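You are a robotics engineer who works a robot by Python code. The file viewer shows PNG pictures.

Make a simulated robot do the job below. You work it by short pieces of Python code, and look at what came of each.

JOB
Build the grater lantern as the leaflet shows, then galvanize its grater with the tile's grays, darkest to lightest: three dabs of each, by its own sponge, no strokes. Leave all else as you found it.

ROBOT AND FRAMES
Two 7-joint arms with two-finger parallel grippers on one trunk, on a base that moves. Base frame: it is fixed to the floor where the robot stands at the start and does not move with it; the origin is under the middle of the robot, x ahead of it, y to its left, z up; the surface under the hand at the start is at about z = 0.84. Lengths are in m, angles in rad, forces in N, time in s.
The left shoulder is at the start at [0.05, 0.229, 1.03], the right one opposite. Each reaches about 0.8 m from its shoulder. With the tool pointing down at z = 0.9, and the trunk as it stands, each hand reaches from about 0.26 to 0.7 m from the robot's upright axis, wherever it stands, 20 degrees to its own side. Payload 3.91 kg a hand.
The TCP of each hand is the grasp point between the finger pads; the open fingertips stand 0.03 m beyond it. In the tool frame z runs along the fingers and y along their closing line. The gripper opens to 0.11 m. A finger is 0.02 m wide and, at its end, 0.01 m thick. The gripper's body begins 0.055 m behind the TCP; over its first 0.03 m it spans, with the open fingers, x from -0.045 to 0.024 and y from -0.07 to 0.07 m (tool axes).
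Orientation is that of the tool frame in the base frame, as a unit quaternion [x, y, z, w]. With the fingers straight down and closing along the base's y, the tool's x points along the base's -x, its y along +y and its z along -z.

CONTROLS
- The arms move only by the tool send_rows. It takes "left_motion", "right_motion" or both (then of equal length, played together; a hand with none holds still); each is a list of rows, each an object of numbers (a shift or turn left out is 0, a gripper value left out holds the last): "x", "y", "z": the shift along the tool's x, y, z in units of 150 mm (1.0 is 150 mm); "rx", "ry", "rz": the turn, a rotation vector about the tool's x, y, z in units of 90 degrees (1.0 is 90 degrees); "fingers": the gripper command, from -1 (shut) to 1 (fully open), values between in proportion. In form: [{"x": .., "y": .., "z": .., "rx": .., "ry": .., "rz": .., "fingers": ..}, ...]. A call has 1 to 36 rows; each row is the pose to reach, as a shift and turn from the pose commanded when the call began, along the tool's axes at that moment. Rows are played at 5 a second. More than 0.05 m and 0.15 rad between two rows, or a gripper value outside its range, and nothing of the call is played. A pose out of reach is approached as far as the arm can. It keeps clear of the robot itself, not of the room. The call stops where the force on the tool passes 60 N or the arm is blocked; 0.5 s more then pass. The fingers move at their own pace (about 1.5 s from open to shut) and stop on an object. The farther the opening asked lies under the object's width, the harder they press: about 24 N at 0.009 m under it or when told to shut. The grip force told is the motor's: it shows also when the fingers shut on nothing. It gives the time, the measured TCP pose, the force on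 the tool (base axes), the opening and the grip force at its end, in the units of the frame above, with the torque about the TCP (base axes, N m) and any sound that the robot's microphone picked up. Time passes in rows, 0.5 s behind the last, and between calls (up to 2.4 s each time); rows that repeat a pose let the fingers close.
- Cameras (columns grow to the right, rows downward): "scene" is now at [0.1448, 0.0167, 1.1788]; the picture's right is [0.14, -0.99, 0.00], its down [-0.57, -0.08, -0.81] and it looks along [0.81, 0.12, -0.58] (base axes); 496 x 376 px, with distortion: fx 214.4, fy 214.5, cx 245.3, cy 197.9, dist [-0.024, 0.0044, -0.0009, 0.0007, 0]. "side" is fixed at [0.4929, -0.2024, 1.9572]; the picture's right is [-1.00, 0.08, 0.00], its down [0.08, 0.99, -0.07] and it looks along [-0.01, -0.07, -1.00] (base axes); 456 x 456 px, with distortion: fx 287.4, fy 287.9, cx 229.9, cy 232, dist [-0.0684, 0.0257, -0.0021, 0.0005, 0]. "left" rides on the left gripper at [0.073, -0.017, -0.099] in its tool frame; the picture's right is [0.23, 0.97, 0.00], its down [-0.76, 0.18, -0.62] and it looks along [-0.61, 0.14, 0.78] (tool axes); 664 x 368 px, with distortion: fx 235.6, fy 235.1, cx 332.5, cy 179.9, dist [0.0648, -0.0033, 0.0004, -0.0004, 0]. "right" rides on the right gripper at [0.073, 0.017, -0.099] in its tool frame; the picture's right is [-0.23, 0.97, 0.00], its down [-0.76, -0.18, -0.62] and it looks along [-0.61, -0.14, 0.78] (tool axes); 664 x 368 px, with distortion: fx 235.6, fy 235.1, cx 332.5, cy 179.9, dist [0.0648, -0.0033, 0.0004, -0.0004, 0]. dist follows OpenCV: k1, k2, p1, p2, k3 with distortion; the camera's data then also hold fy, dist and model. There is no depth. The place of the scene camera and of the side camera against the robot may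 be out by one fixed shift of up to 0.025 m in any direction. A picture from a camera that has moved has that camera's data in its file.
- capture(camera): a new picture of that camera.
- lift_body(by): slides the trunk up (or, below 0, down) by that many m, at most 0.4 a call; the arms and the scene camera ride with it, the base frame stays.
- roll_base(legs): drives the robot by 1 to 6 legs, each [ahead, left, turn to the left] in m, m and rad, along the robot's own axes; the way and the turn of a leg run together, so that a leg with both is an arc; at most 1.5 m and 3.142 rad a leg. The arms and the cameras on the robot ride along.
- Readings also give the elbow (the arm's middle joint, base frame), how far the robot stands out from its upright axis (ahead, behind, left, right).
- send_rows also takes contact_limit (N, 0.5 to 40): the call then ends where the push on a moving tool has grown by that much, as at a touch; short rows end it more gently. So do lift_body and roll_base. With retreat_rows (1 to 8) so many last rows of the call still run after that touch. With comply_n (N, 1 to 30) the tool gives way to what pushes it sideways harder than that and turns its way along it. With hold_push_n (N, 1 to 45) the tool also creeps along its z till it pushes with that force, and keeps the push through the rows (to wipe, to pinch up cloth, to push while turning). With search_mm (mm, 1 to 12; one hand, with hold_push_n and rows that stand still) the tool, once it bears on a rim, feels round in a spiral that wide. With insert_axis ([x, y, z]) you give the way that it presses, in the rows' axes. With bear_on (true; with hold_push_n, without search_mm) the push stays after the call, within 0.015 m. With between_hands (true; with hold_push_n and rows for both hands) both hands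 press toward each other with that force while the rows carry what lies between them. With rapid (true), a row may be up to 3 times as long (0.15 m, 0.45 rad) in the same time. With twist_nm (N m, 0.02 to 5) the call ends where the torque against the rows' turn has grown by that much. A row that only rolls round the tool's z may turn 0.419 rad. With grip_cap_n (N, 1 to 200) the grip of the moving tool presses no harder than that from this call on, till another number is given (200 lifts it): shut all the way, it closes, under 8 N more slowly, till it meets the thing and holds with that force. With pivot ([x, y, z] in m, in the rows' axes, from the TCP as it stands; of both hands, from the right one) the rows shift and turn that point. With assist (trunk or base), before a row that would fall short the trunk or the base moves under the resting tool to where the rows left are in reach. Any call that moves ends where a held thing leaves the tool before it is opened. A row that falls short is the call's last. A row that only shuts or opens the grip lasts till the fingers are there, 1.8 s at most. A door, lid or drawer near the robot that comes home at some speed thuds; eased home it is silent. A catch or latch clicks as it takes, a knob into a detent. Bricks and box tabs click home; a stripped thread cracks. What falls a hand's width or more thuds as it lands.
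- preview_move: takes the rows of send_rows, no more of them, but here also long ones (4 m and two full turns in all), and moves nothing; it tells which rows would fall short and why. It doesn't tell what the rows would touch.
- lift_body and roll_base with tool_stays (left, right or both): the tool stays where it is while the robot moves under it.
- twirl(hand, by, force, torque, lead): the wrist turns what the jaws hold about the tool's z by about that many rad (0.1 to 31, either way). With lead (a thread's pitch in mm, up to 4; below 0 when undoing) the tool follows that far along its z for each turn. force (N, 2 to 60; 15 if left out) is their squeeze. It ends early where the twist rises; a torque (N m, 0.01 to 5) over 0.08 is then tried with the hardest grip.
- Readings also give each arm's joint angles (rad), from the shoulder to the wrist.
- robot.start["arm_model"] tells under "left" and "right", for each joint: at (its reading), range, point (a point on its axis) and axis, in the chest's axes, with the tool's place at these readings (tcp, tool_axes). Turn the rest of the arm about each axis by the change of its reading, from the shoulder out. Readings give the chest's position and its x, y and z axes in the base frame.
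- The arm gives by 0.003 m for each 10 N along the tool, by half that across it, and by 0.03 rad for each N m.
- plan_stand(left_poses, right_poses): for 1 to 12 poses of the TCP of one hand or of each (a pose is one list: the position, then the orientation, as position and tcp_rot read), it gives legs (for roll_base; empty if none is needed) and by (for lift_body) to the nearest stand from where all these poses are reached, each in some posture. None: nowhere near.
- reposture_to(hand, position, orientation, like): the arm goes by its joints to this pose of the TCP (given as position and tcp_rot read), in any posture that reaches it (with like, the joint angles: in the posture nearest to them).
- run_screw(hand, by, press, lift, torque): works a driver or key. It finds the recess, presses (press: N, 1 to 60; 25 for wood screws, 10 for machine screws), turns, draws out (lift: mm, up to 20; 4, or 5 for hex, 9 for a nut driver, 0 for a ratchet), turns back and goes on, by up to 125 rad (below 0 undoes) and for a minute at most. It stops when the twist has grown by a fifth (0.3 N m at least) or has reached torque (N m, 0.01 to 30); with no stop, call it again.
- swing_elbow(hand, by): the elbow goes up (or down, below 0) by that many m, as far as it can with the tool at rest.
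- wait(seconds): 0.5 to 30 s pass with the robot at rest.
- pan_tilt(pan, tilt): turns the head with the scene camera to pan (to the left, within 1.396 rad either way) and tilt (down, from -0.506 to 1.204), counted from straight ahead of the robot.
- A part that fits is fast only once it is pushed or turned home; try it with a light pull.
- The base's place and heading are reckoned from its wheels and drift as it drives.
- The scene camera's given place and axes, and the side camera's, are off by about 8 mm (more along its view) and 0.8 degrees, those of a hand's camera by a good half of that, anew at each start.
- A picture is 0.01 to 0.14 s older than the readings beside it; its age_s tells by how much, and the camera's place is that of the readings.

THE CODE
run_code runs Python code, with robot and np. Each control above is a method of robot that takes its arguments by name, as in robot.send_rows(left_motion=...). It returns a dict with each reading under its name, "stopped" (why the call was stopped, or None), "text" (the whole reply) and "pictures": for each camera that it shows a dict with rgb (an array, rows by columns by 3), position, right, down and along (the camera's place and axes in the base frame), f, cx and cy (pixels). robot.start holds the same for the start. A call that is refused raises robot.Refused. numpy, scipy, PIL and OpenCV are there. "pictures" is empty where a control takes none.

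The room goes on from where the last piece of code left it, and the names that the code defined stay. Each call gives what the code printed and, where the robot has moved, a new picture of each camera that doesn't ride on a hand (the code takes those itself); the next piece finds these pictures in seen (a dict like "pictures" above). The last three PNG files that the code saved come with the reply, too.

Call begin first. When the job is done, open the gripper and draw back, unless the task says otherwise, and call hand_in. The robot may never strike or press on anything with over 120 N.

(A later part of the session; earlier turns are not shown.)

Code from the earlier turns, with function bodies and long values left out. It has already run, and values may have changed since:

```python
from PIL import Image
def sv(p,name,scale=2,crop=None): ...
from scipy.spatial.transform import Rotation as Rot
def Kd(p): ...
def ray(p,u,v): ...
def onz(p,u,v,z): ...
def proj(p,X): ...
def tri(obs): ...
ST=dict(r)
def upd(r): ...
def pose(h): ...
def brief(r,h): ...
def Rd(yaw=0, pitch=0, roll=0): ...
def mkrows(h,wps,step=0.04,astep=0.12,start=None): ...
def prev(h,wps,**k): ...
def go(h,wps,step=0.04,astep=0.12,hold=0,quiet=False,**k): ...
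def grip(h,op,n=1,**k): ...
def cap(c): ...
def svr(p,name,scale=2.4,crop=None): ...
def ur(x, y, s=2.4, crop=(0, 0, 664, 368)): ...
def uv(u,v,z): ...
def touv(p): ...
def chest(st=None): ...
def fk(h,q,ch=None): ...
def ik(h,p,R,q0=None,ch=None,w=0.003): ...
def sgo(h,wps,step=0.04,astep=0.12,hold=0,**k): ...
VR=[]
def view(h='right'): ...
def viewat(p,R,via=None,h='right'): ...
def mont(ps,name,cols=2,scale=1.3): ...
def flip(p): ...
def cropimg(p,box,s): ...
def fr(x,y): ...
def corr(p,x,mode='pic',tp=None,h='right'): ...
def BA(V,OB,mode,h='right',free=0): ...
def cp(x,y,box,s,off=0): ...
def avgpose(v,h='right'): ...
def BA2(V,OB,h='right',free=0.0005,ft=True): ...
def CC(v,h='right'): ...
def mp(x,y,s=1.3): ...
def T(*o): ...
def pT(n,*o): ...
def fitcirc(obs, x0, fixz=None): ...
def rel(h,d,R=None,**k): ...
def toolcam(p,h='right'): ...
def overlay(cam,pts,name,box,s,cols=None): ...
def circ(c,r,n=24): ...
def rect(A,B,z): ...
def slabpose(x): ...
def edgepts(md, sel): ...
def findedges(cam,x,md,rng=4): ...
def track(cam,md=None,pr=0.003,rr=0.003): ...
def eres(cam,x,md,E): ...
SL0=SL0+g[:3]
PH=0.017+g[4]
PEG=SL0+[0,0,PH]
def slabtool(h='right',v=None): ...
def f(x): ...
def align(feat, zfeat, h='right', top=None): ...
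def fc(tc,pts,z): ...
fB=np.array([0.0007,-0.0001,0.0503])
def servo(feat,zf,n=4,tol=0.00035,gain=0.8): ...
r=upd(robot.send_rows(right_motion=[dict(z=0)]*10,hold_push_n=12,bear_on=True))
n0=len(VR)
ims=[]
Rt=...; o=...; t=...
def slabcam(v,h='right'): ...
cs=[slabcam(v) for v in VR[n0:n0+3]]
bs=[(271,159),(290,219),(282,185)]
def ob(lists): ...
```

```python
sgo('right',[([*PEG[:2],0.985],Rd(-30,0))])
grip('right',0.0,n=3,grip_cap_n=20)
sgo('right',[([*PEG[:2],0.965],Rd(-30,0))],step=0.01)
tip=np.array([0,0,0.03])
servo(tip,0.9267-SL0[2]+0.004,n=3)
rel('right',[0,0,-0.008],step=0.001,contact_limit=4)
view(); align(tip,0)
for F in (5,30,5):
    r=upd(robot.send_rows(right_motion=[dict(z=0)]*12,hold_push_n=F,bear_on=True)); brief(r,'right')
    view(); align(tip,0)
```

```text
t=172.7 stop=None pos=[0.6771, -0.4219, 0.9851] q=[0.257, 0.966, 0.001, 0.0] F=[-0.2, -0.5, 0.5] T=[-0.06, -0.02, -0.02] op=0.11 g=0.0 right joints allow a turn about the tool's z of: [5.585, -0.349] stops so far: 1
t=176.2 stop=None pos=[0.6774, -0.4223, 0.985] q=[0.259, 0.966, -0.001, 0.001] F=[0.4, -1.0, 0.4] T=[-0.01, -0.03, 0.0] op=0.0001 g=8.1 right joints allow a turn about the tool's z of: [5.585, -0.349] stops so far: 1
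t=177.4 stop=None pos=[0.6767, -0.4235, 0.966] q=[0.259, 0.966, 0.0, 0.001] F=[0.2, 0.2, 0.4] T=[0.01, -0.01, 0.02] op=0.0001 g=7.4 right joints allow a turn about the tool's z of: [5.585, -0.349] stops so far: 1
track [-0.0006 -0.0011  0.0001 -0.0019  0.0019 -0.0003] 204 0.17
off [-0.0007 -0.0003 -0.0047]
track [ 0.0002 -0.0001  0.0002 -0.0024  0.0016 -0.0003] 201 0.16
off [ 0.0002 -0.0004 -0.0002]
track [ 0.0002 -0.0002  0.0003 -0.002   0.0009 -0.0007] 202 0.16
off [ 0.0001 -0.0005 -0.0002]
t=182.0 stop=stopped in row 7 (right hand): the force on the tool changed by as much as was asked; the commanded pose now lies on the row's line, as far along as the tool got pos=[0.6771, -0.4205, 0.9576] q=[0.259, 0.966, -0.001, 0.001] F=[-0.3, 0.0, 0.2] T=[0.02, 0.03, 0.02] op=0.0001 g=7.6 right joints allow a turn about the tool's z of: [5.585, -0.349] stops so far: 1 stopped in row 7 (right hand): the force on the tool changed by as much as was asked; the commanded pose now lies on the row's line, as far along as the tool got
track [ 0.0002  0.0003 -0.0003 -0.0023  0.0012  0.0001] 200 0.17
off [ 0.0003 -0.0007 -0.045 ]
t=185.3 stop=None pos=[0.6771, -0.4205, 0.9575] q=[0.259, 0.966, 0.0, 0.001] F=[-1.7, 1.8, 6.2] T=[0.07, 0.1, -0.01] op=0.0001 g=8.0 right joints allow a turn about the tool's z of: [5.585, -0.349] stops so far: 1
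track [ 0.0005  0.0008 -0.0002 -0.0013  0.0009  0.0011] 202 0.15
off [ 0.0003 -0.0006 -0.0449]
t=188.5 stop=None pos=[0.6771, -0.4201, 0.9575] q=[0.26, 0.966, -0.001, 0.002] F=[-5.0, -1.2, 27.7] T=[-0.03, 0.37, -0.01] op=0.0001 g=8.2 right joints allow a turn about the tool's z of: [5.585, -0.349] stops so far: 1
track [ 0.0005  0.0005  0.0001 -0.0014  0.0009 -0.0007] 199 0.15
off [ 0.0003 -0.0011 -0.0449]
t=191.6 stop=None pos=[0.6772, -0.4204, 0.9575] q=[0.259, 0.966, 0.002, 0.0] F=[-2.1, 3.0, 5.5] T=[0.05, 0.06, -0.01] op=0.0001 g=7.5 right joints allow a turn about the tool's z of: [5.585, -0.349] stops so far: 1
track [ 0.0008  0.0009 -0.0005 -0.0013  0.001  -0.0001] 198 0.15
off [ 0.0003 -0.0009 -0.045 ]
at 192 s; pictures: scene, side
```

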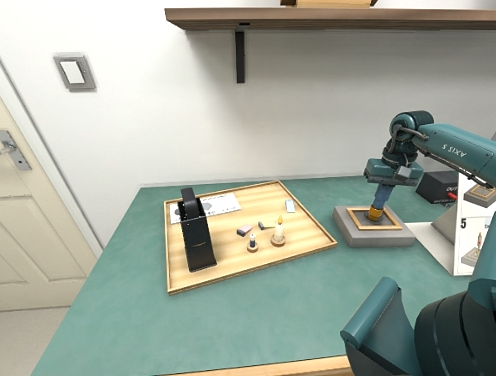

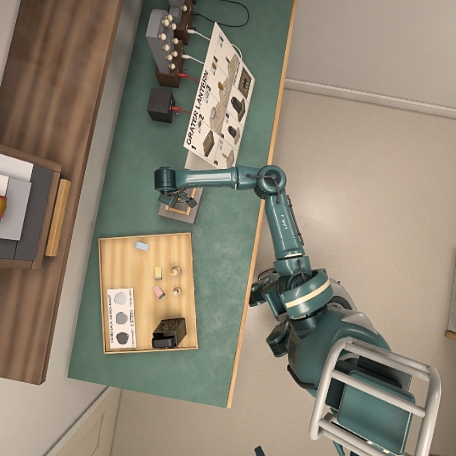

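```python
rel('right',[0,0,0.02],step=0.005)
grip('right',0.05,n=3)
RS=Rd(-50,0)
sgo('right',[([*PEG[:2],0.97],RS)])
sgo('right',[([*PEG[:2],0.945],RS)],step=0.005,contact_limit=4)
servo(fB,0.887-SL0[2],n=4)
grip('right',0.0,n=3,grip_cap_n=20)
p=view(); brief(ST,'right'); align(fB,0); A=cropimg(p,(270,150,400,290),6)
rel('right',[0,0,0.004],step=0.0005,contact_limit=4)
p=view(); brief(ST,'right'); align(fB,0); B=cropimg(p,(270,150,400,290),6)
Image.fromarray(np.hstack([A,B])).save('a.png')
```

```text
t=193.6 stop=None pos=[0.6773, -0.4233, 0.9741] q=[0.259, 0.966, 0.0, 0.0] F=[-0.3, 0.8, 0.6] T=[0.0, -0.05, 0.0] op=0.0001 g=8.2 right joints allow a turn about the tool's z of: [5.585, -0.349] stops so far: 1
t=194.9 stop=None pos=[0.6775, -0.4249, 0.9741] q=[0.259, 0.966, 0.0, 0.0] F=[0.3, -0.5, -0.4] T=[0.0, 0.03, -0.01] op=0.0499 g=0.0 right joints allow a turn about the tool's z of: [5.585, -0.349] stops so far: 1
t=195.9 stop=None pos=[0.6774, -0.4196, 0.9704] q=[0.422, 0.907, -0.001, 0.001] F=[-1.0, 0.5, 0.6] T=[0.04, -0.02, 0.01] op=0.0499 g=0.0 right joints allow a turn about the tool's z of: [5.236, -0.698] stops so far: 1
t=197.5 stop=None pos=[0.6759, -0.4223, 0.9436] q=[0.421, 0.907, 0.0, 0.0] F=[0.2, -0.1, 0.3] T=[0.02, -0.01, 0.03] op=0.0499 g=0.1 right joints allow a turn about the tool's z of: [5.236, -0.698] stops so far: 1
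track [ 0.0003 -0.0001 -0.0008 -0.0009 -0.0002  0.0003] 207 0.17
off [ 0.0016 -0.0002 -0.0077]
track [-0.0003 -0.0006 -0.0006 -0.001  -0.0002 -0.0005] 197 0.17
off [-0.0004  0.0001 -0.0004]
track [-0.0003 -0.0006 -0.0006 -0.0009 -0.     -0.0004] 196 0.17
off [-0.0004  0.0001 -0.0004]
track [ 0.0001 -0.0006 -0.0008 -0.0011 -0.     -0.0004] 196 0.17
off [0.0007 0.     0.0006]
t=202.8 stop=None pos=[0.6772, -0.4234, 0.9361] q=[0.421, 0.907, 0.004, 0.0] F=[0.4, -0.1, 0.0] T=[0.01, 0.03, 0.01] op=0.0308 g=18.6 right joints allow a turn about the tool's z of: [5.236, -0.698] stops so far: 1
t=203.3 stop=None pos=[0.6772, -0.4234, 0.9361] q=[0.421, 0.907, 0.004, 0.0] F=[0.1, 0.5, -0.3] T=[0.0, -0.04, 0.04] op=0.0308 g=18.4 stops so far: 1
track [-0.0001 -0.0004 -0.0008 -0.0005 -0.0004  0.0005] 183 0.16
off [ 0.0003 -0.0003 -0.0038]
t=205.3 stop=stopped in row 7 (right hand): the force on the tool changed by as much as was asked; the commanded pose now lies on the row's line, as far along as the tool got pos=[0.6772, -0.4234, 0.9361] q=[0.421, 0.907, 0.004, 0.0] F=[-0.4, 0.0, -0.4] T=[0.03, 0.02, -0.02] op=0.0308 g=18.1 right joints allow a turn about the tool's z of: [5.236, -0.698] stops so far: 1 stopped in row 7 (right hand): the force on the tool changed by as much as was asked; the commanded pose now lies on the row's line, as far along as the tool got
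t=205.8 stop=None pos=[0.6772, -0.4234, 0.9361] q=[0.421, 0.907, 0.004, 0.0] F=[-1.4, 0.3, -0.1] T=[0.0, 0.02, -0.02] op=0.0307 g=18.6 stops so far: 1
track [-0.0001 -0.0004 -0.0008 -0.0002 -0.0005  0.0007] 184 0.17
off [ 0.0003 -0.0003 -0.0038]
at 206 s; pictures: scene, side, a.png
```

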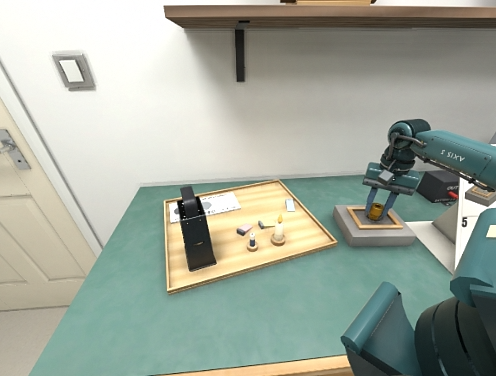

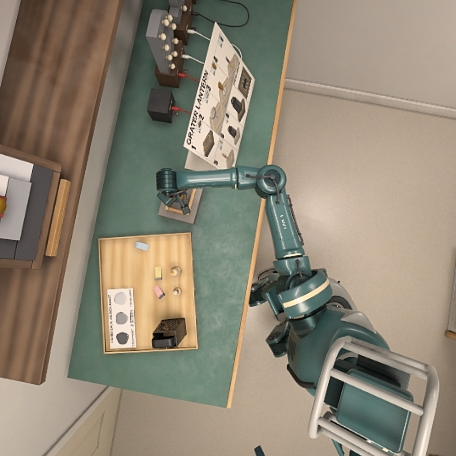

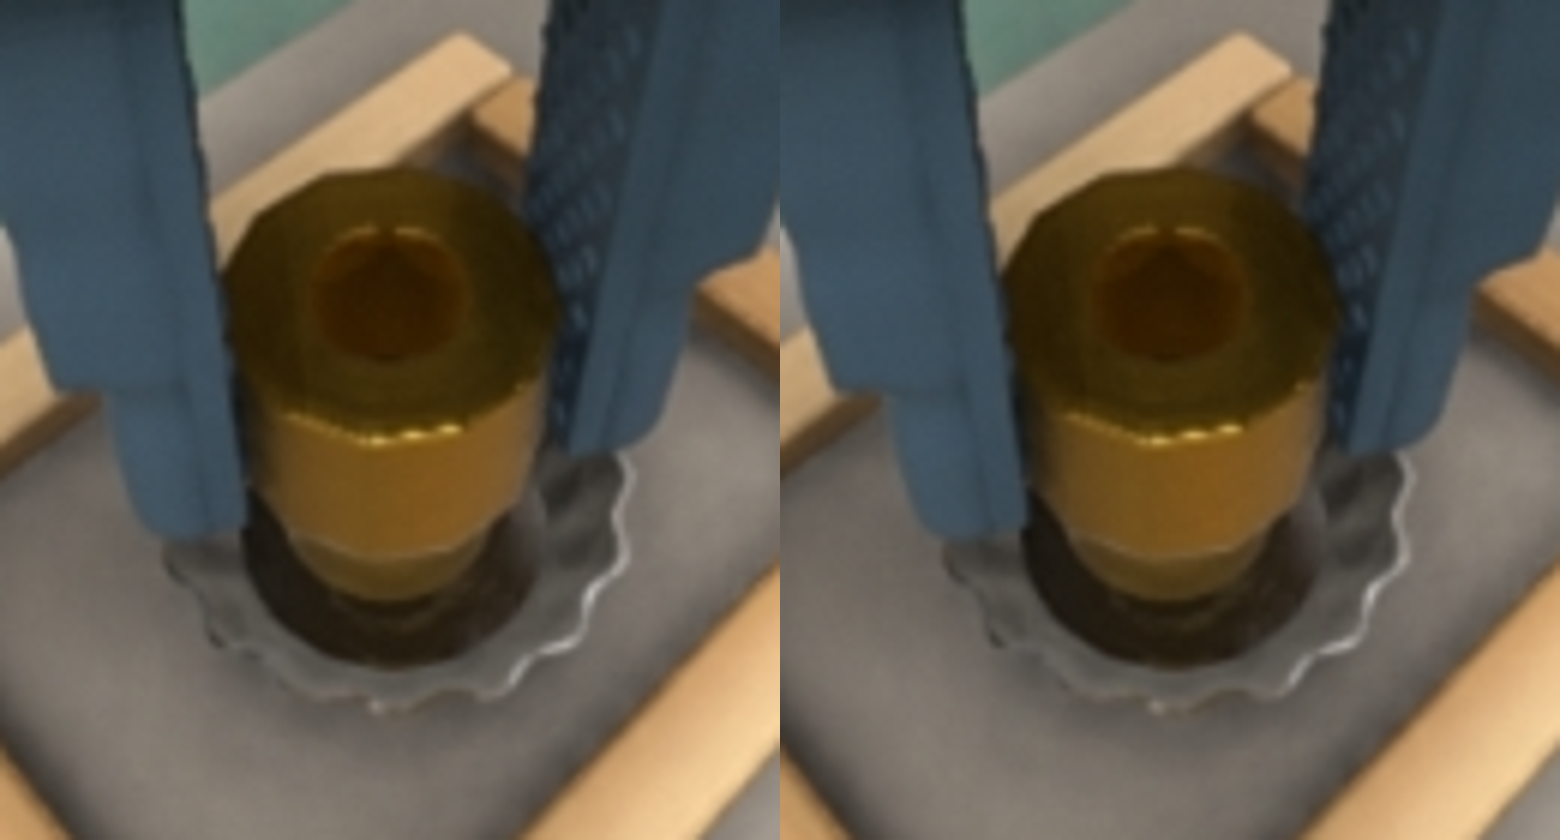

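```python
def turn(deg,nm=0.12,piv=(0.0005,0,0),lead=0.0,stepdeg=6):
    n=int(np.ceil(abs(deg)/stepdeg))
    rows=[dict(rz=deg/90*i/n,z=lead*deg/360*i/n/0.15) for i in range(1,n+1)]
    r=upd(robot.send_rows(right_motion=rows,twist_nm=nm,pivot=list(piv))); brief(r,'right'); return r
turn(90)
p=view(); brief(ST,'right'); align(fB,0); Image.fromarray(cropimg(p,(250,140,420,300),6)).save('a.png')
```

```text
t=209.5 stop=None pos=[0.6765, -0.4233, 0.9359] q=[0.94, 0.341, 0.003, -0.002] F=[-0.6, 0.4, 0.3] T=[0.01, -0.02, -0.05] op=0.0307 g=18.7 right joints allow a turn about the tool's z of: [3.665, -2.269] stops so far: 1
t=210.0 stop=None pos=[0.6765, -0.4233, 0.9359] q=[0.94, 0.341, 0.003, -0.002] F=[-0.8, 0.8, 0.5] T=[0.0, 0.02, 0.0] op=0.0307 g=18.6 stops so far: 1
track [-0.0001 -0.0002 -0.0009 -0.0003 -0.0001  0.0003] 161 0.16
off [-0.0005 -0.0005 -0.0035]
at 210 s; pictures: scene, side, a.png
```

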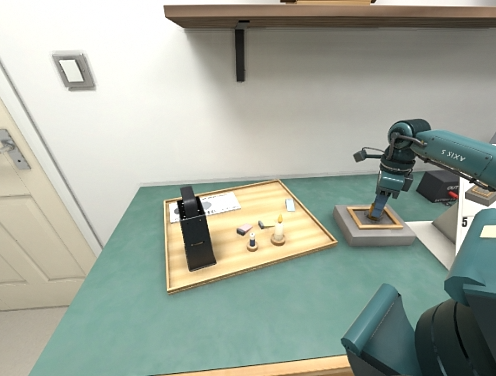

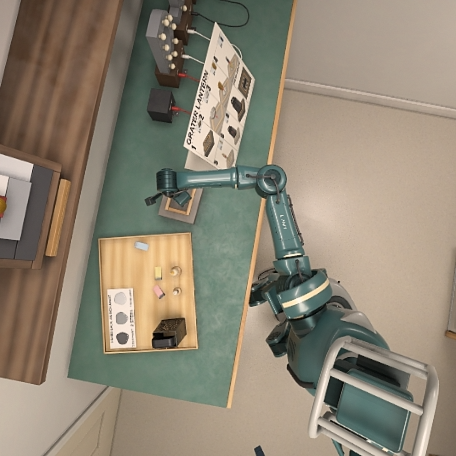

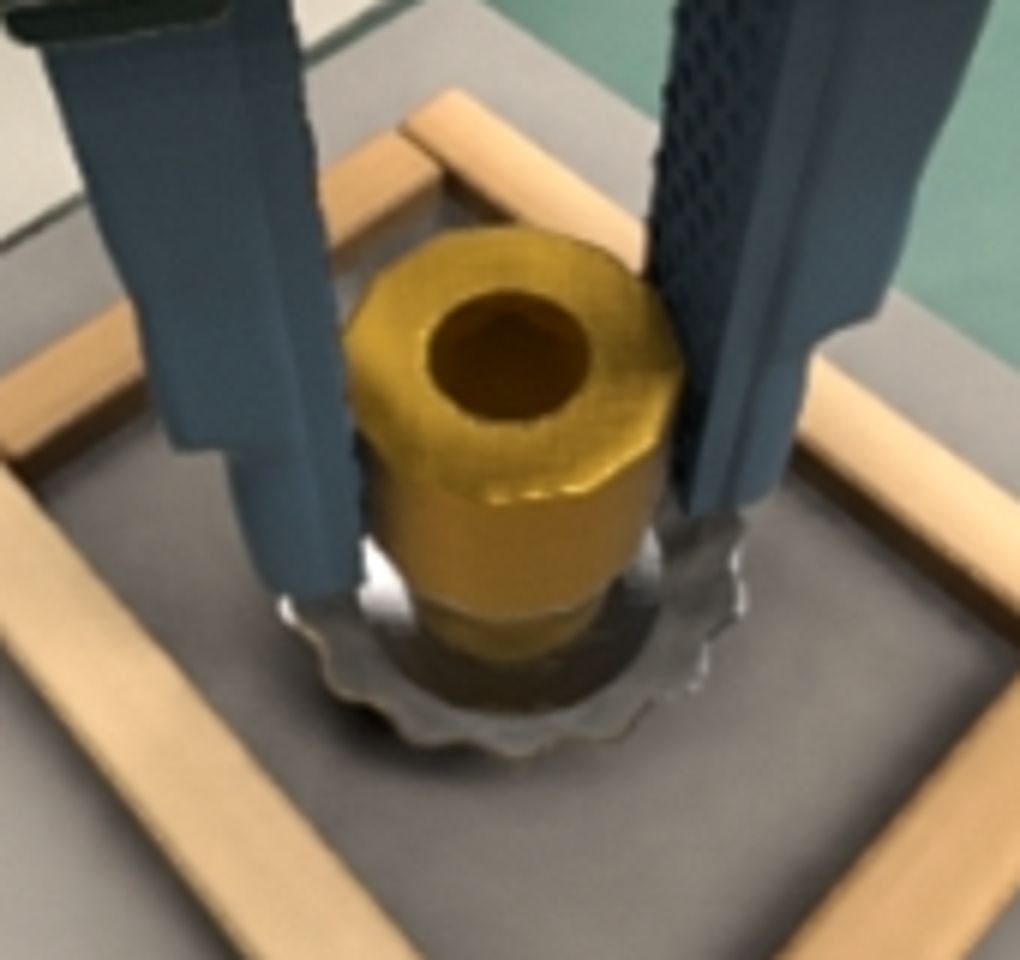

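```python
def regrip(deg,op=0.042):
    robot.send_rows(right_motion=[dict(fingers=op/0.055-1)]*3)
    n=int(np.ceil(abs(deg)/15))
    upd(robot.send_rows(right_motion=[dict(rz=-deg/90*i/n) for i in range(1,n+1)]))
    view(); o,R,t,Rt=slabtool(); d=o-(t+Rt.apply([0.0003,0,0])); d[2]=0
    if np.linalg.norm(d)>0.0006: rel('right',d*0.8,quiet=True)
    r=upd(robot.send_rows(right_motion=[dict(fingers=-1)]*3,grip_cap_n=20)); print('grip',r['right_opening'],r['right_wrist_force'])
tot=90
r=turn(40,lead=0.001); tot+=40
for k in range(4):
    if r['stopped']: break
    regrip(150)
    r=turn(150,lead=0.001); tot+=150
    view(); align(fB,0); print('total',tot)
Image.fromarray(cropimg(VR[-1][0],(250,140,420,300),6)).save('a.png')
```

```text
t=211.8 stop=None pos=[0.6765, -0.423, 0.9359] q=[1.0, -0.002, -0.001, -0.002] F=[-1.2, 1.4, -2.7] T=[0.02, -0.07, 0.02] op=0.0307 g=18.3 right joints allow a turn about the tool's z of: [2.967, -2.967] stops so far: 1
track [ 0.0002 -0.0006 -0.0008 -0.0006  0.0001  0.0012] 171 0.16
grip 0.031 [-0.1, 0.4, 0.4]
t=223.2 stop=None pos=[0.6761, -0.4219, 0.9345] q=[1.0, 0.0, 0.0, 0.0] F=[-1.1, 0.3, 0.3] T=[-0.08, -0.13, 0.05] op=0.031 g=19.1 right joints allow a turn about the tool's z of: [2.967, -2.967] stops so far: 1
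track [-0.0004  0.0004 -0.002  -0.0008 -0.0003  0.0006] 137 0.16
off [-0.0008 -0.0002 -0.0035]
total 280
track [ 0.0006  0.0004 -0.0011 -0.0003  0.0003 -0.0004] 172 0.19
grip 0.0292 [0.8, 0.8, -1.1]
t=235.1 stop=None pos=[0.6768, -0.4219, 0.9352] q=[1.0, -0.003, 0.0, -0.001] F=[-1.6, 0.5, 0.1] T=[-0.03, -0.07, 0.01] op=0.0291 g=18.7 right joints allow a turn about the tool's z of: [2.967, -2.967] stops so far: 1
track [ 0.0001  0.0007 -0.0008 -0.0003  0.0001 -0.0004] 137 0.19
off [-0.0005 -0.0001 -0.0029]
total 430
track [ 0.0007  0.0005 -0.0009 -0.0006 -0.0002  0.0003] 175 0.15
grip 0.0307 [0.2, -0.3, 0.3]
t=246.6 stop=None pos=[0.6762, -0.4236, 0.9344] q=[1.0, 0.0, 0.002, 0.0] F=[-0.3, 0.3, 0.4] T=[-0.01, -0.01, 0.03] op=0.0307 g=18.5 right joints allow a turn about the tool's z of: [2.967, -2.967] stops so far: 1
track [ 0.0003 -0.0004 -0.0015 -0.0002 -0.0003  0.0002] 138 0.18
off [-0.0003 -0.0001 -0.0028]
total 580
track [ 0.0005 -0.0008 -0.0015 -0.0004  0.0005 -0.0003] 172 0.14
grip 0.031 [0.1, -0.5, 0.1]
t=258.7 stop=None pos=[0.6765, -0.4221, 0.9344] q=[1.0, 0.001, 0.002, 0.0] F=[3.3, -2.3, 2.0] T=[-0.01, 0.0, 0.0] op=0.031 g=19.0 right joints allow a turn about the tool's z of: [2.967, -2.967] stops so far: 1
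track [-0.0002  0.0003 -0.0008 -0.0006 -0.0006  0.0001] 139 0.17
off [-0.0009 -0.0002 -0.0024]
total 730
at 259 s; pictures: scene, side, a.png
```

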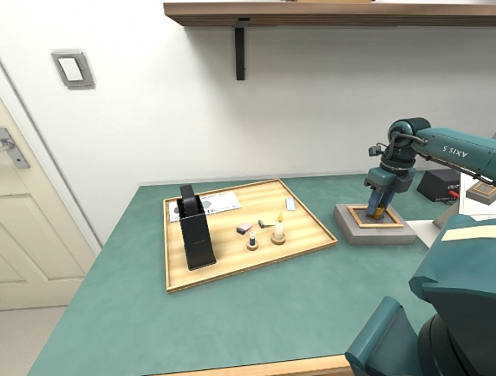

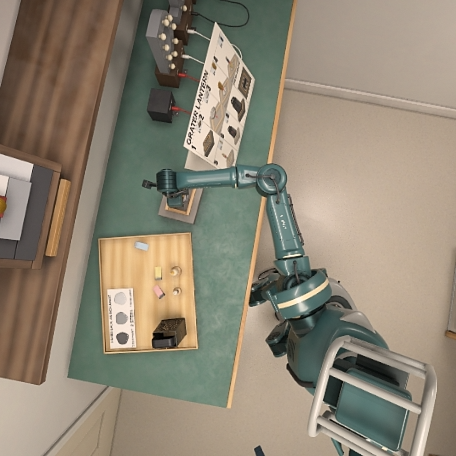

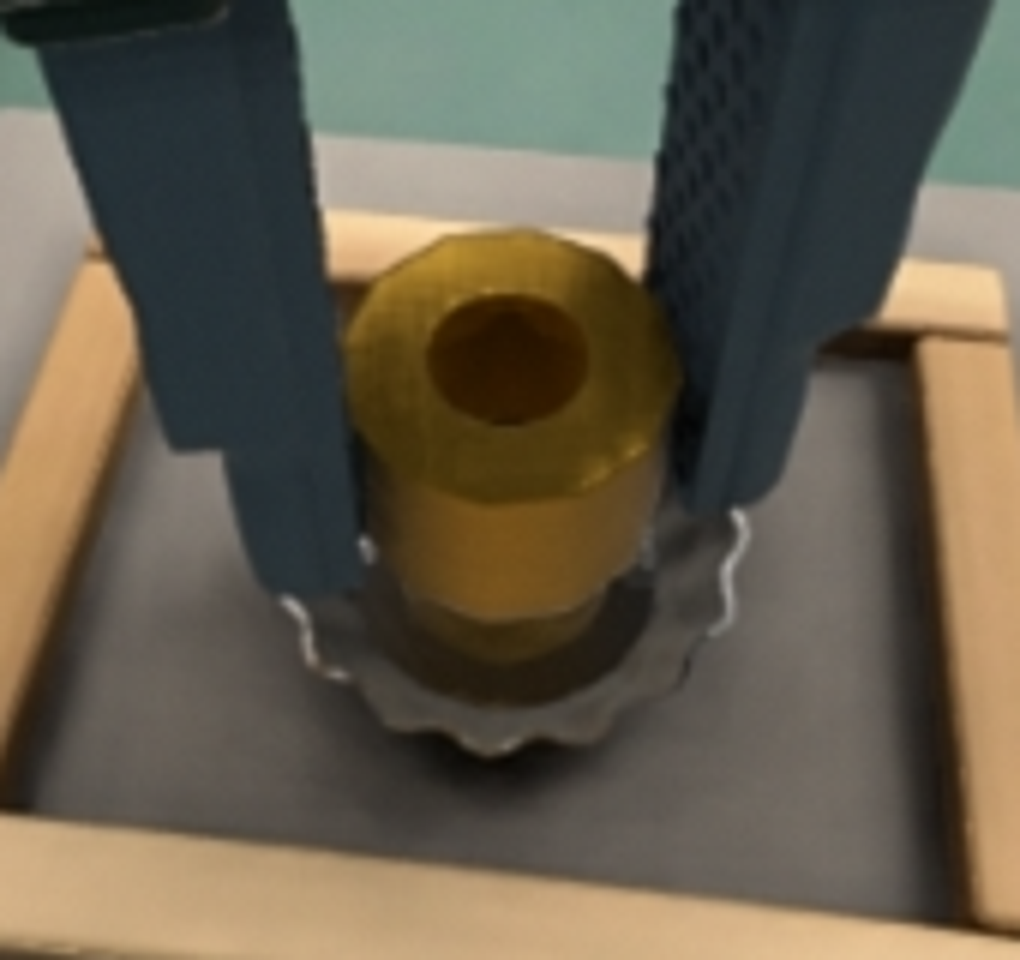

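```python
for k in range(4):
    if r['stopped']: break
    regrip(150)
    r=turn(150,lead=0.001); tot+=150
    view(); align(fB,0); print('total',tot)
Image.fromarray(cropimg(VR[-1][0],(250,140,420,300),6)).save('a.png')
print(ST['chest position'],ST['right_elbow'])
```

```text
track [ 0.0006 -0.0006  0.0002 -0.0009  0.0002  0.001 ] 170 0.16
grip 0.029 [0.5, 0.5, -0.2]
t=270.3 stop=None pos=[0.6768, -0.4235, 0.9342] q=[1.0, 0.001, 0.0, -0.001] F=[-0.5, 0.9, 0.0] T=[0.01, 0.0, 0.04] op=0.029 g=19.1 right joints allow a turn about the tool's z of: [2.967, -2.967] stops so far: 1
track [ 0.0001 -0.0004 -0.0005 -0.0002  0.0001  0.0004] 137 0.19
off [-0.0008 -0.0002 -0.0018]
total 880
track [ 0.001  -0.0011 -0.0007 -0.0005  0.0004  0.0001] 170 0.19
grip 0.0312 [0.3, 0.2, 0.4]
t=281.7 stop=None pos=[0.676, -0.4225, 0.9345] q=[1.0, 0.0, 0.002, -0.001] F=[-0.1, 0.4, 0.1] T=[0.01, 0.01, -0.01] op=0.0311 g=18.9 right joints allow a turn about the tool's z of: [2.967, -2.967] stops so far: 1
track [-0.0004  0.     -0.0006 -0.0004 -0.      0.0004] 142 0.18
off [-0.0008 -0.0002 -0.0016]
total 1030
track [ 0.0007 -0.0003 -0.0004 -0.0003 -0.0001 -0.0009] 170 0.15
grip 0.0312 [1.1, 0.3, -0.3]
t=293.2 stop=None pos=[0.6763, -0.4237, 0.9342] q=[1.0, 0.0, 0.0, 0.0] F=[-1.0, 0.5, 0.3] T=[-0.02, 0.01, -0.02] op=0.0312 g=18.4 right joints allow a turn about the tool's z of: [2.967, -2.967] stops so far: 1
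track [-0.0002 -0.0009 -0.0001 -0.0004 -0.     -0.0001] 138 0.16
off [-0.0005 -0.0001 -0.001 ]
total 1180
track [ 0.0006 -0.0011  0.0002 -0.0002  0.0004  0.0001] 168 0.15
grip 0.0293 [-0.8, -0.2, 0.0]
t=304.8 stop=None pos=[0.6761, -0.4222, 0.9328] q=[1.0, 0.001, 0.001, -0.001] F=[0.2, 0.4, 0.2] T=[-0.01, 0.04, 0.04] op=0.0292 g=18.6 right joints allow a turn about the tool's z of: [2.967, -2.967] stops so far: 1
track [-0.0002  0.0004 -0.0011 -0.0003 -0.      0.0007] 140 0.16
off [-0.0007 -0.0002 -0.0005]
total 1330
[0.2108, 0.1084, 1.1273] [0.3799, -0.3965, 1.1606]
at 305 s; pictures: scene, side, a.png
```

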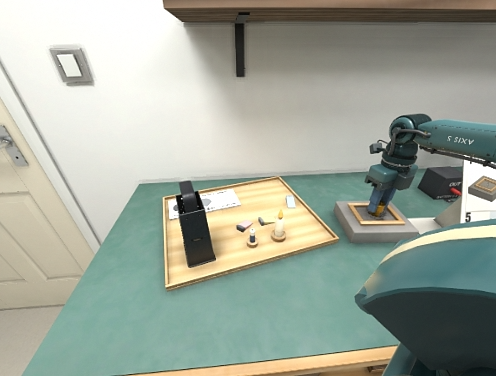

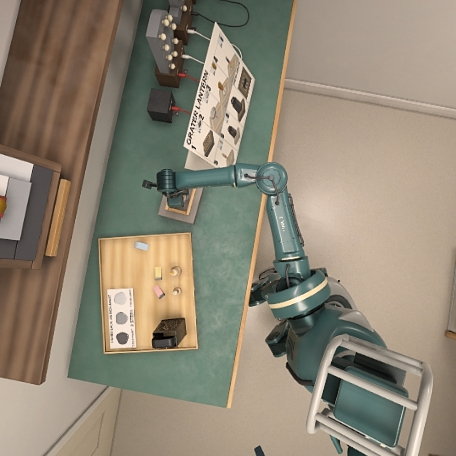

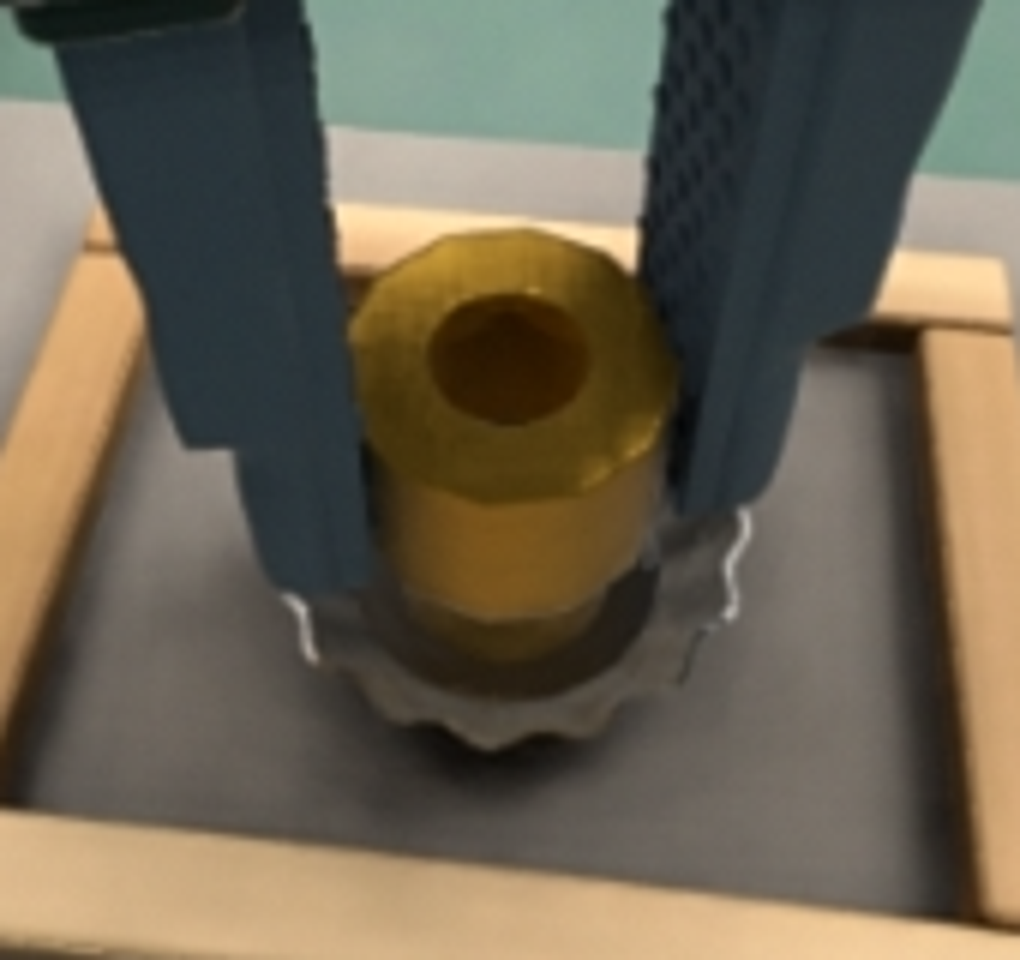

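```python
for k in range(4):
    if r['stopped']: break
    regrip(150)
    r=turn(150,lead=0.001); tot+=150
    view(); align(fB,0); print('total',tot)
Image.fromarray(cropimg(VR[-1][0],(250,140,420,300),6)).save('a.png')
print(ST['chest position'],ST['right_elbow'])
```

```text
track [-0.0004  0.     -0.0007 -0.      0.0007 -0.0003] 168 0.16
grip 0.0307 [-0.2, 0.7, 0.3]
t=316.9 stop=stopped in row 15 (right hand): the torque grew by the amount asked; the commanded pose is now the measured one pos=[0.6766, -0.4234, 0.9322] q=[0.825, 0.565, -0.001, 0.0] F=[0.5, 0.7, -0.1] T=[0.04, -0.03, -0.12] op=0.0307 g=18.3 right joints allow a turn about the tool's z of: [4.189, -1.745] stops so far: 1 stopped in row 15 (right hand): the torque grew by the amount asked; the commanded pose is now the measured one
track [-0.0001 -0.0008 -0.0011 -0.0003  0.0003 -0.0004] 164 0.21
off [-0.0001 -0.0007 -0.0004]
total 1480
[0.2098, 0.108, 1.1245] [0.38, -0.3959, 1.1597]
at 317 s; pictures: scene, side, a.png
```

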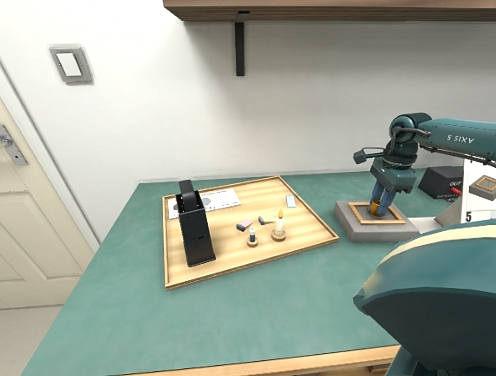

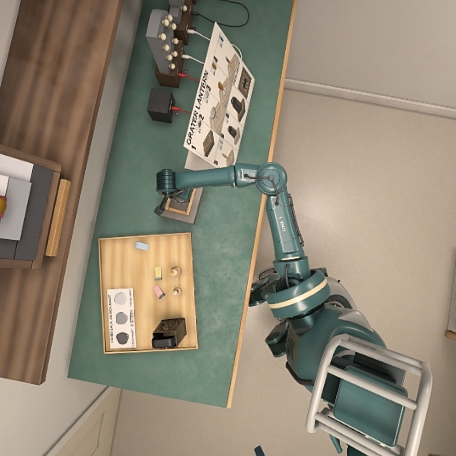

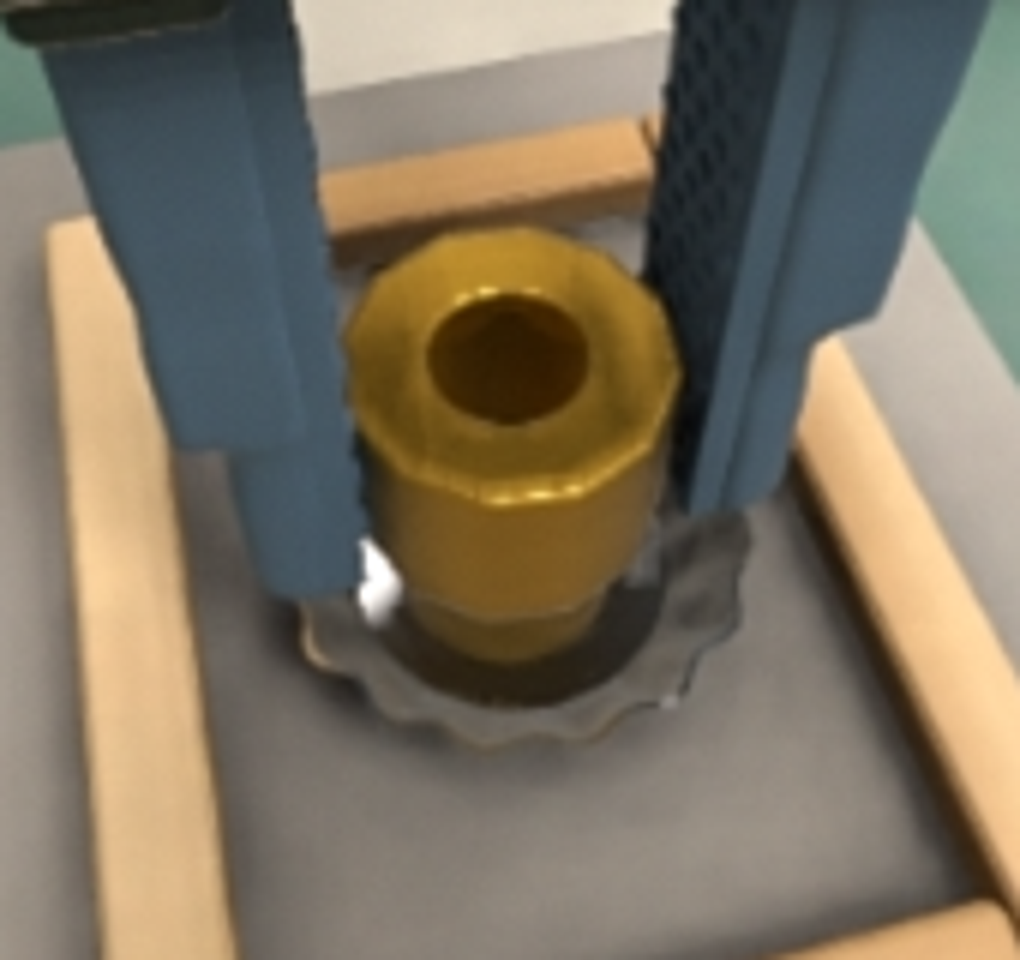

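```python
y0=pose('right')[1]
r=turn(25,nm=0.13,stepdeg=1.2)
print('turned',np.degrees((y0.inv()*pose('right')[1]).as_rotvec()))
view(); brief(ST,'right'); align(fB,0)
Image.fromarray(cropimg(VR[-1][0],(250,140,420,300),6)).save('a.png')
```

```text
t=319.4 stop=stopped in row 4 (right hand): the torque grew by the amount asked; the commanded pose is now the measured one pos=[0.6766, -0.4234, 0.9322] q=[0.846, 0.534, 0.0, 0.0] F=[0.1, 0.9, 0.5] T=[0.01, -0.01, 0.0] op=0.0307 g=18.6 right joints allow a turn about the tool's z of: [4.189, -1.745] stops so far: 1 stopped in row 4 (right hand): the torque grew by the amount asked; the commanded pose is now the measured one
turned [-0.0612  0.0969  4.2898]
t=319.9 stop=None pos=[0.6766, -0.4234, 0.9322] q=[0.846, 0.534, 0.0, 0.0] F=[0.5, 0.4, 0.0] T=[0.02, -0.01, 0.0] op=0.0307 g=18.6 stops so far: 1
track [-0.0002 -0.0005 -0.0012 -0.0002  0.      0.0006] 157 0.23
off [-0.0002 -0.0007 -0.0004]
at 320 s; pictures: scene, side, a.png
```

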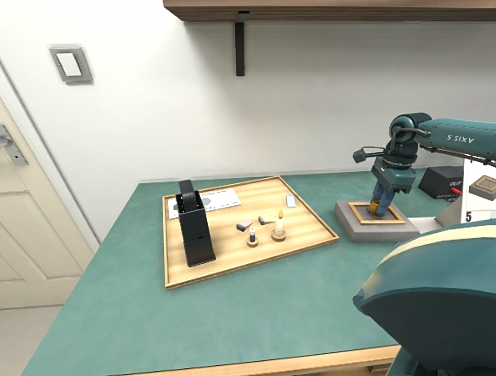

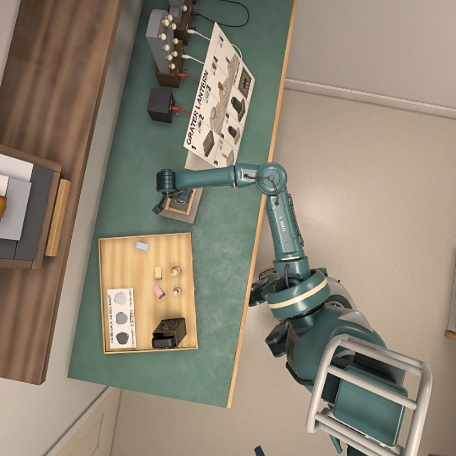

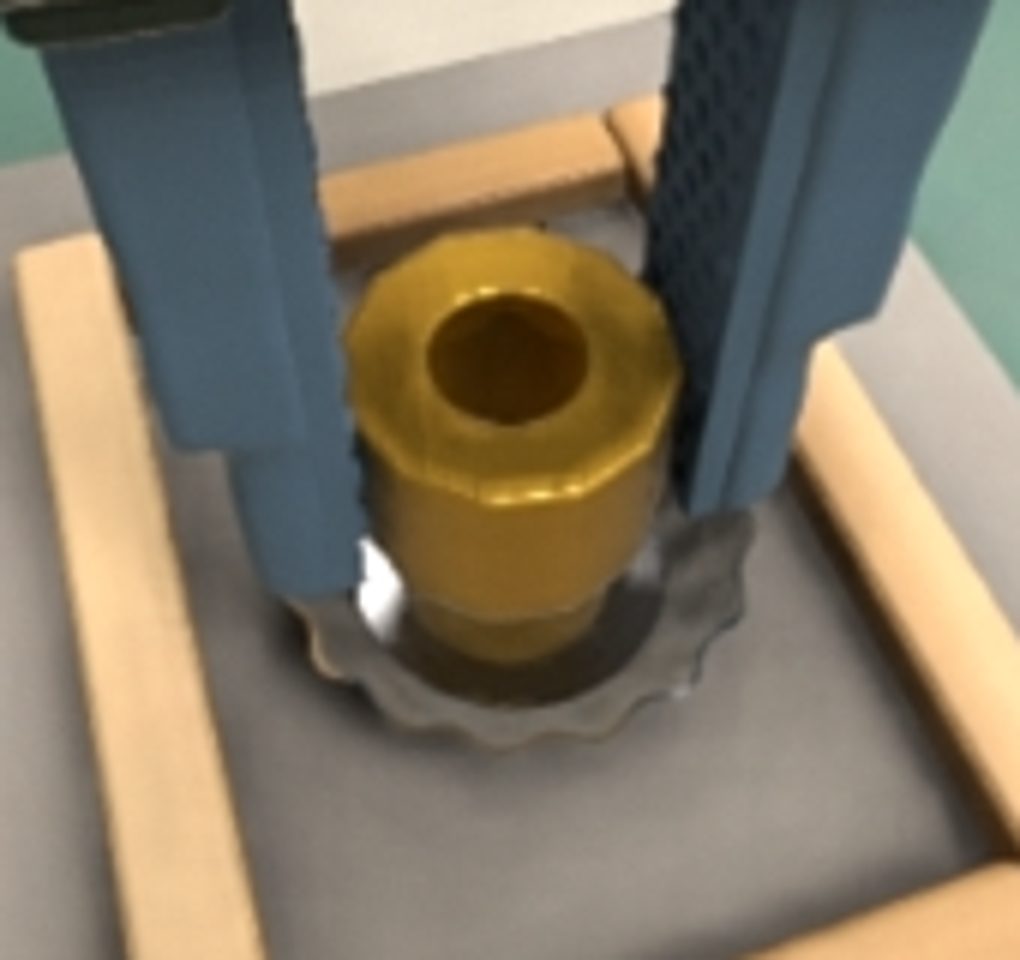

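```python
y0=pose('right')[1]
r=turn(36,nm=0.25,stepdeg=1.5)
print('turned',np.degrees((y0.inv()*pose('right')[1]).as_rotvec()))
view(); brief(ST,'right'); align(fB,0)
Image.fromarray(cropimg(VR[-1][0],(250,140,420,300),6)).save('a.png')
```

```text
t=327.9 stop=None pos=[0.6766, -0.4232, 0.9322] q=[0.968, 0.253, -0.001, 0.0] F=[0.3, -0.6, 0.5] T=[0.0, 0.0, 0.2] op=0.0291 g=18.9 right joints allow a turn about the tool's z of: [3.491, -2.443] stops so far: 1
turned [ 0.0621 -0.0984 35.2259]
t=328.4 stop=None pos=[0.6766, -0.4232, 0.9322] q=[0.968, 0.249, -0.001, 0.0] F=[0.5, -0.2, -0.7] T=[-0.01, -0.03, 0.12] op=0.0291 g=18.4 stops so far: 1
track [-0.0005 -0.0003 -0.0012 -0.      0.0001  0.0003] 140 0.22
off [-0.0006 -0.0005 -0.0003]
at 328 s; pictures: scene, side, a.png
```

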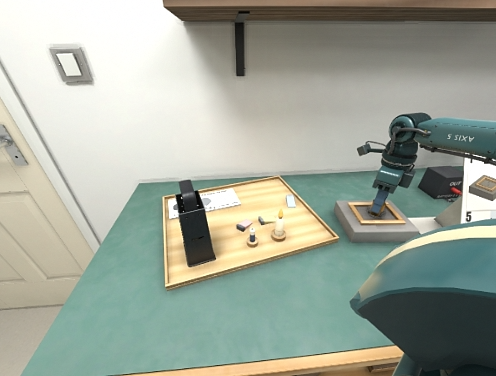

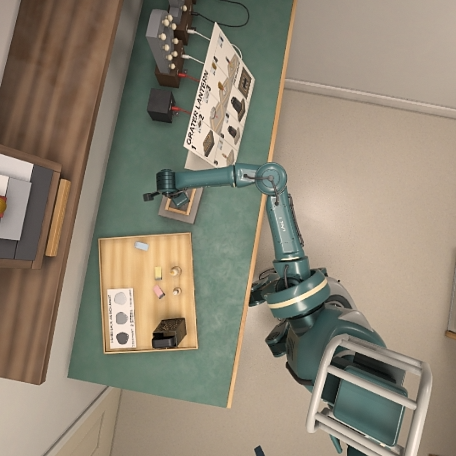

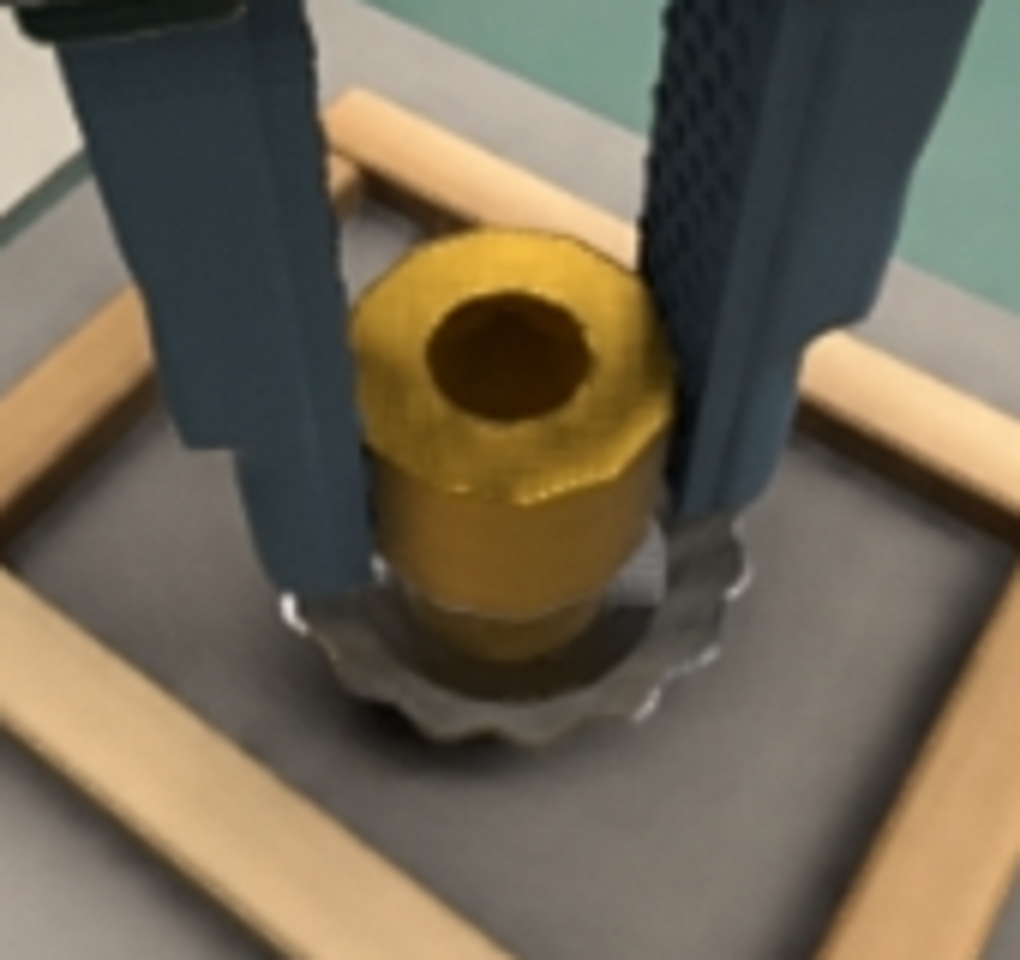

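```python
r=upd(robot.send_rows(right_motion=[dict(fingers=-1)]*3,grip_cap_n=30)); brief(r,'right')
p=view(); A=cropimg(p,(280,160,390,280),7); y0=pose('right')[1]
r=turn(24,nm=0.2,stepdeg=1.5)
print('turned',np.degrees((y0.inv()*pose('right')[1]).as_rotvec()))
p=view(); brief(ST,'right'); align(fB,0)
Image.fromarray(np.hstack([A,cropimg(p,(280,160,390,280),7)])).save('a.png')
```

```text
t=329.1 stop=None pos=[0.6766, -0.4232, 0.9322] q=[0.968, 0.249, -0.001, 0.0] F=[0.9, 0.4, 1.4] T=[0.0, -0.02, -0.04] op=0.029 g=23.4 right joints allow a turn about the tool's z of: [3.491, -2.443] stops so far: 1
t=330.5 stop=stopped in row 3 (right hand): the torque grew by the amount asked; the commanded pose is now the measured one pos=[0.6766, -0.4232, 0.9322] q=[0.972, 0.237, 0.0, 0.001] F=[0.9, 0.4, 0.7] T=[0.02, -0.01, -0.12] op=0.029 g=23.9 right joints allow a turn about the tool's z of: [3.491, -2.443] stops so far: 1 stopped in row 3 (right hand): the torque grew by the amount asked; the commanded pose is now the measured one
turned [-0.1381  0.0829  1.4454]
t=331.1 stop=None pos=[0.6766, -0.4232, 0.9322] q=[0.971, 0.238, -0.001, 0.001] F=[-0.1, 0.0, 0.2] T=[0.0, 0.01, -0.07] op=0.029 g=23.6 stops so far: 1
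track [-0.0002 -0.0006 -0.0012 -0.0003 -0.0003  0.0005] 138 0.17
off [-0.0007 -0.0005 -0.0003]
at 331 s; pictures: scene, side, a.png
```

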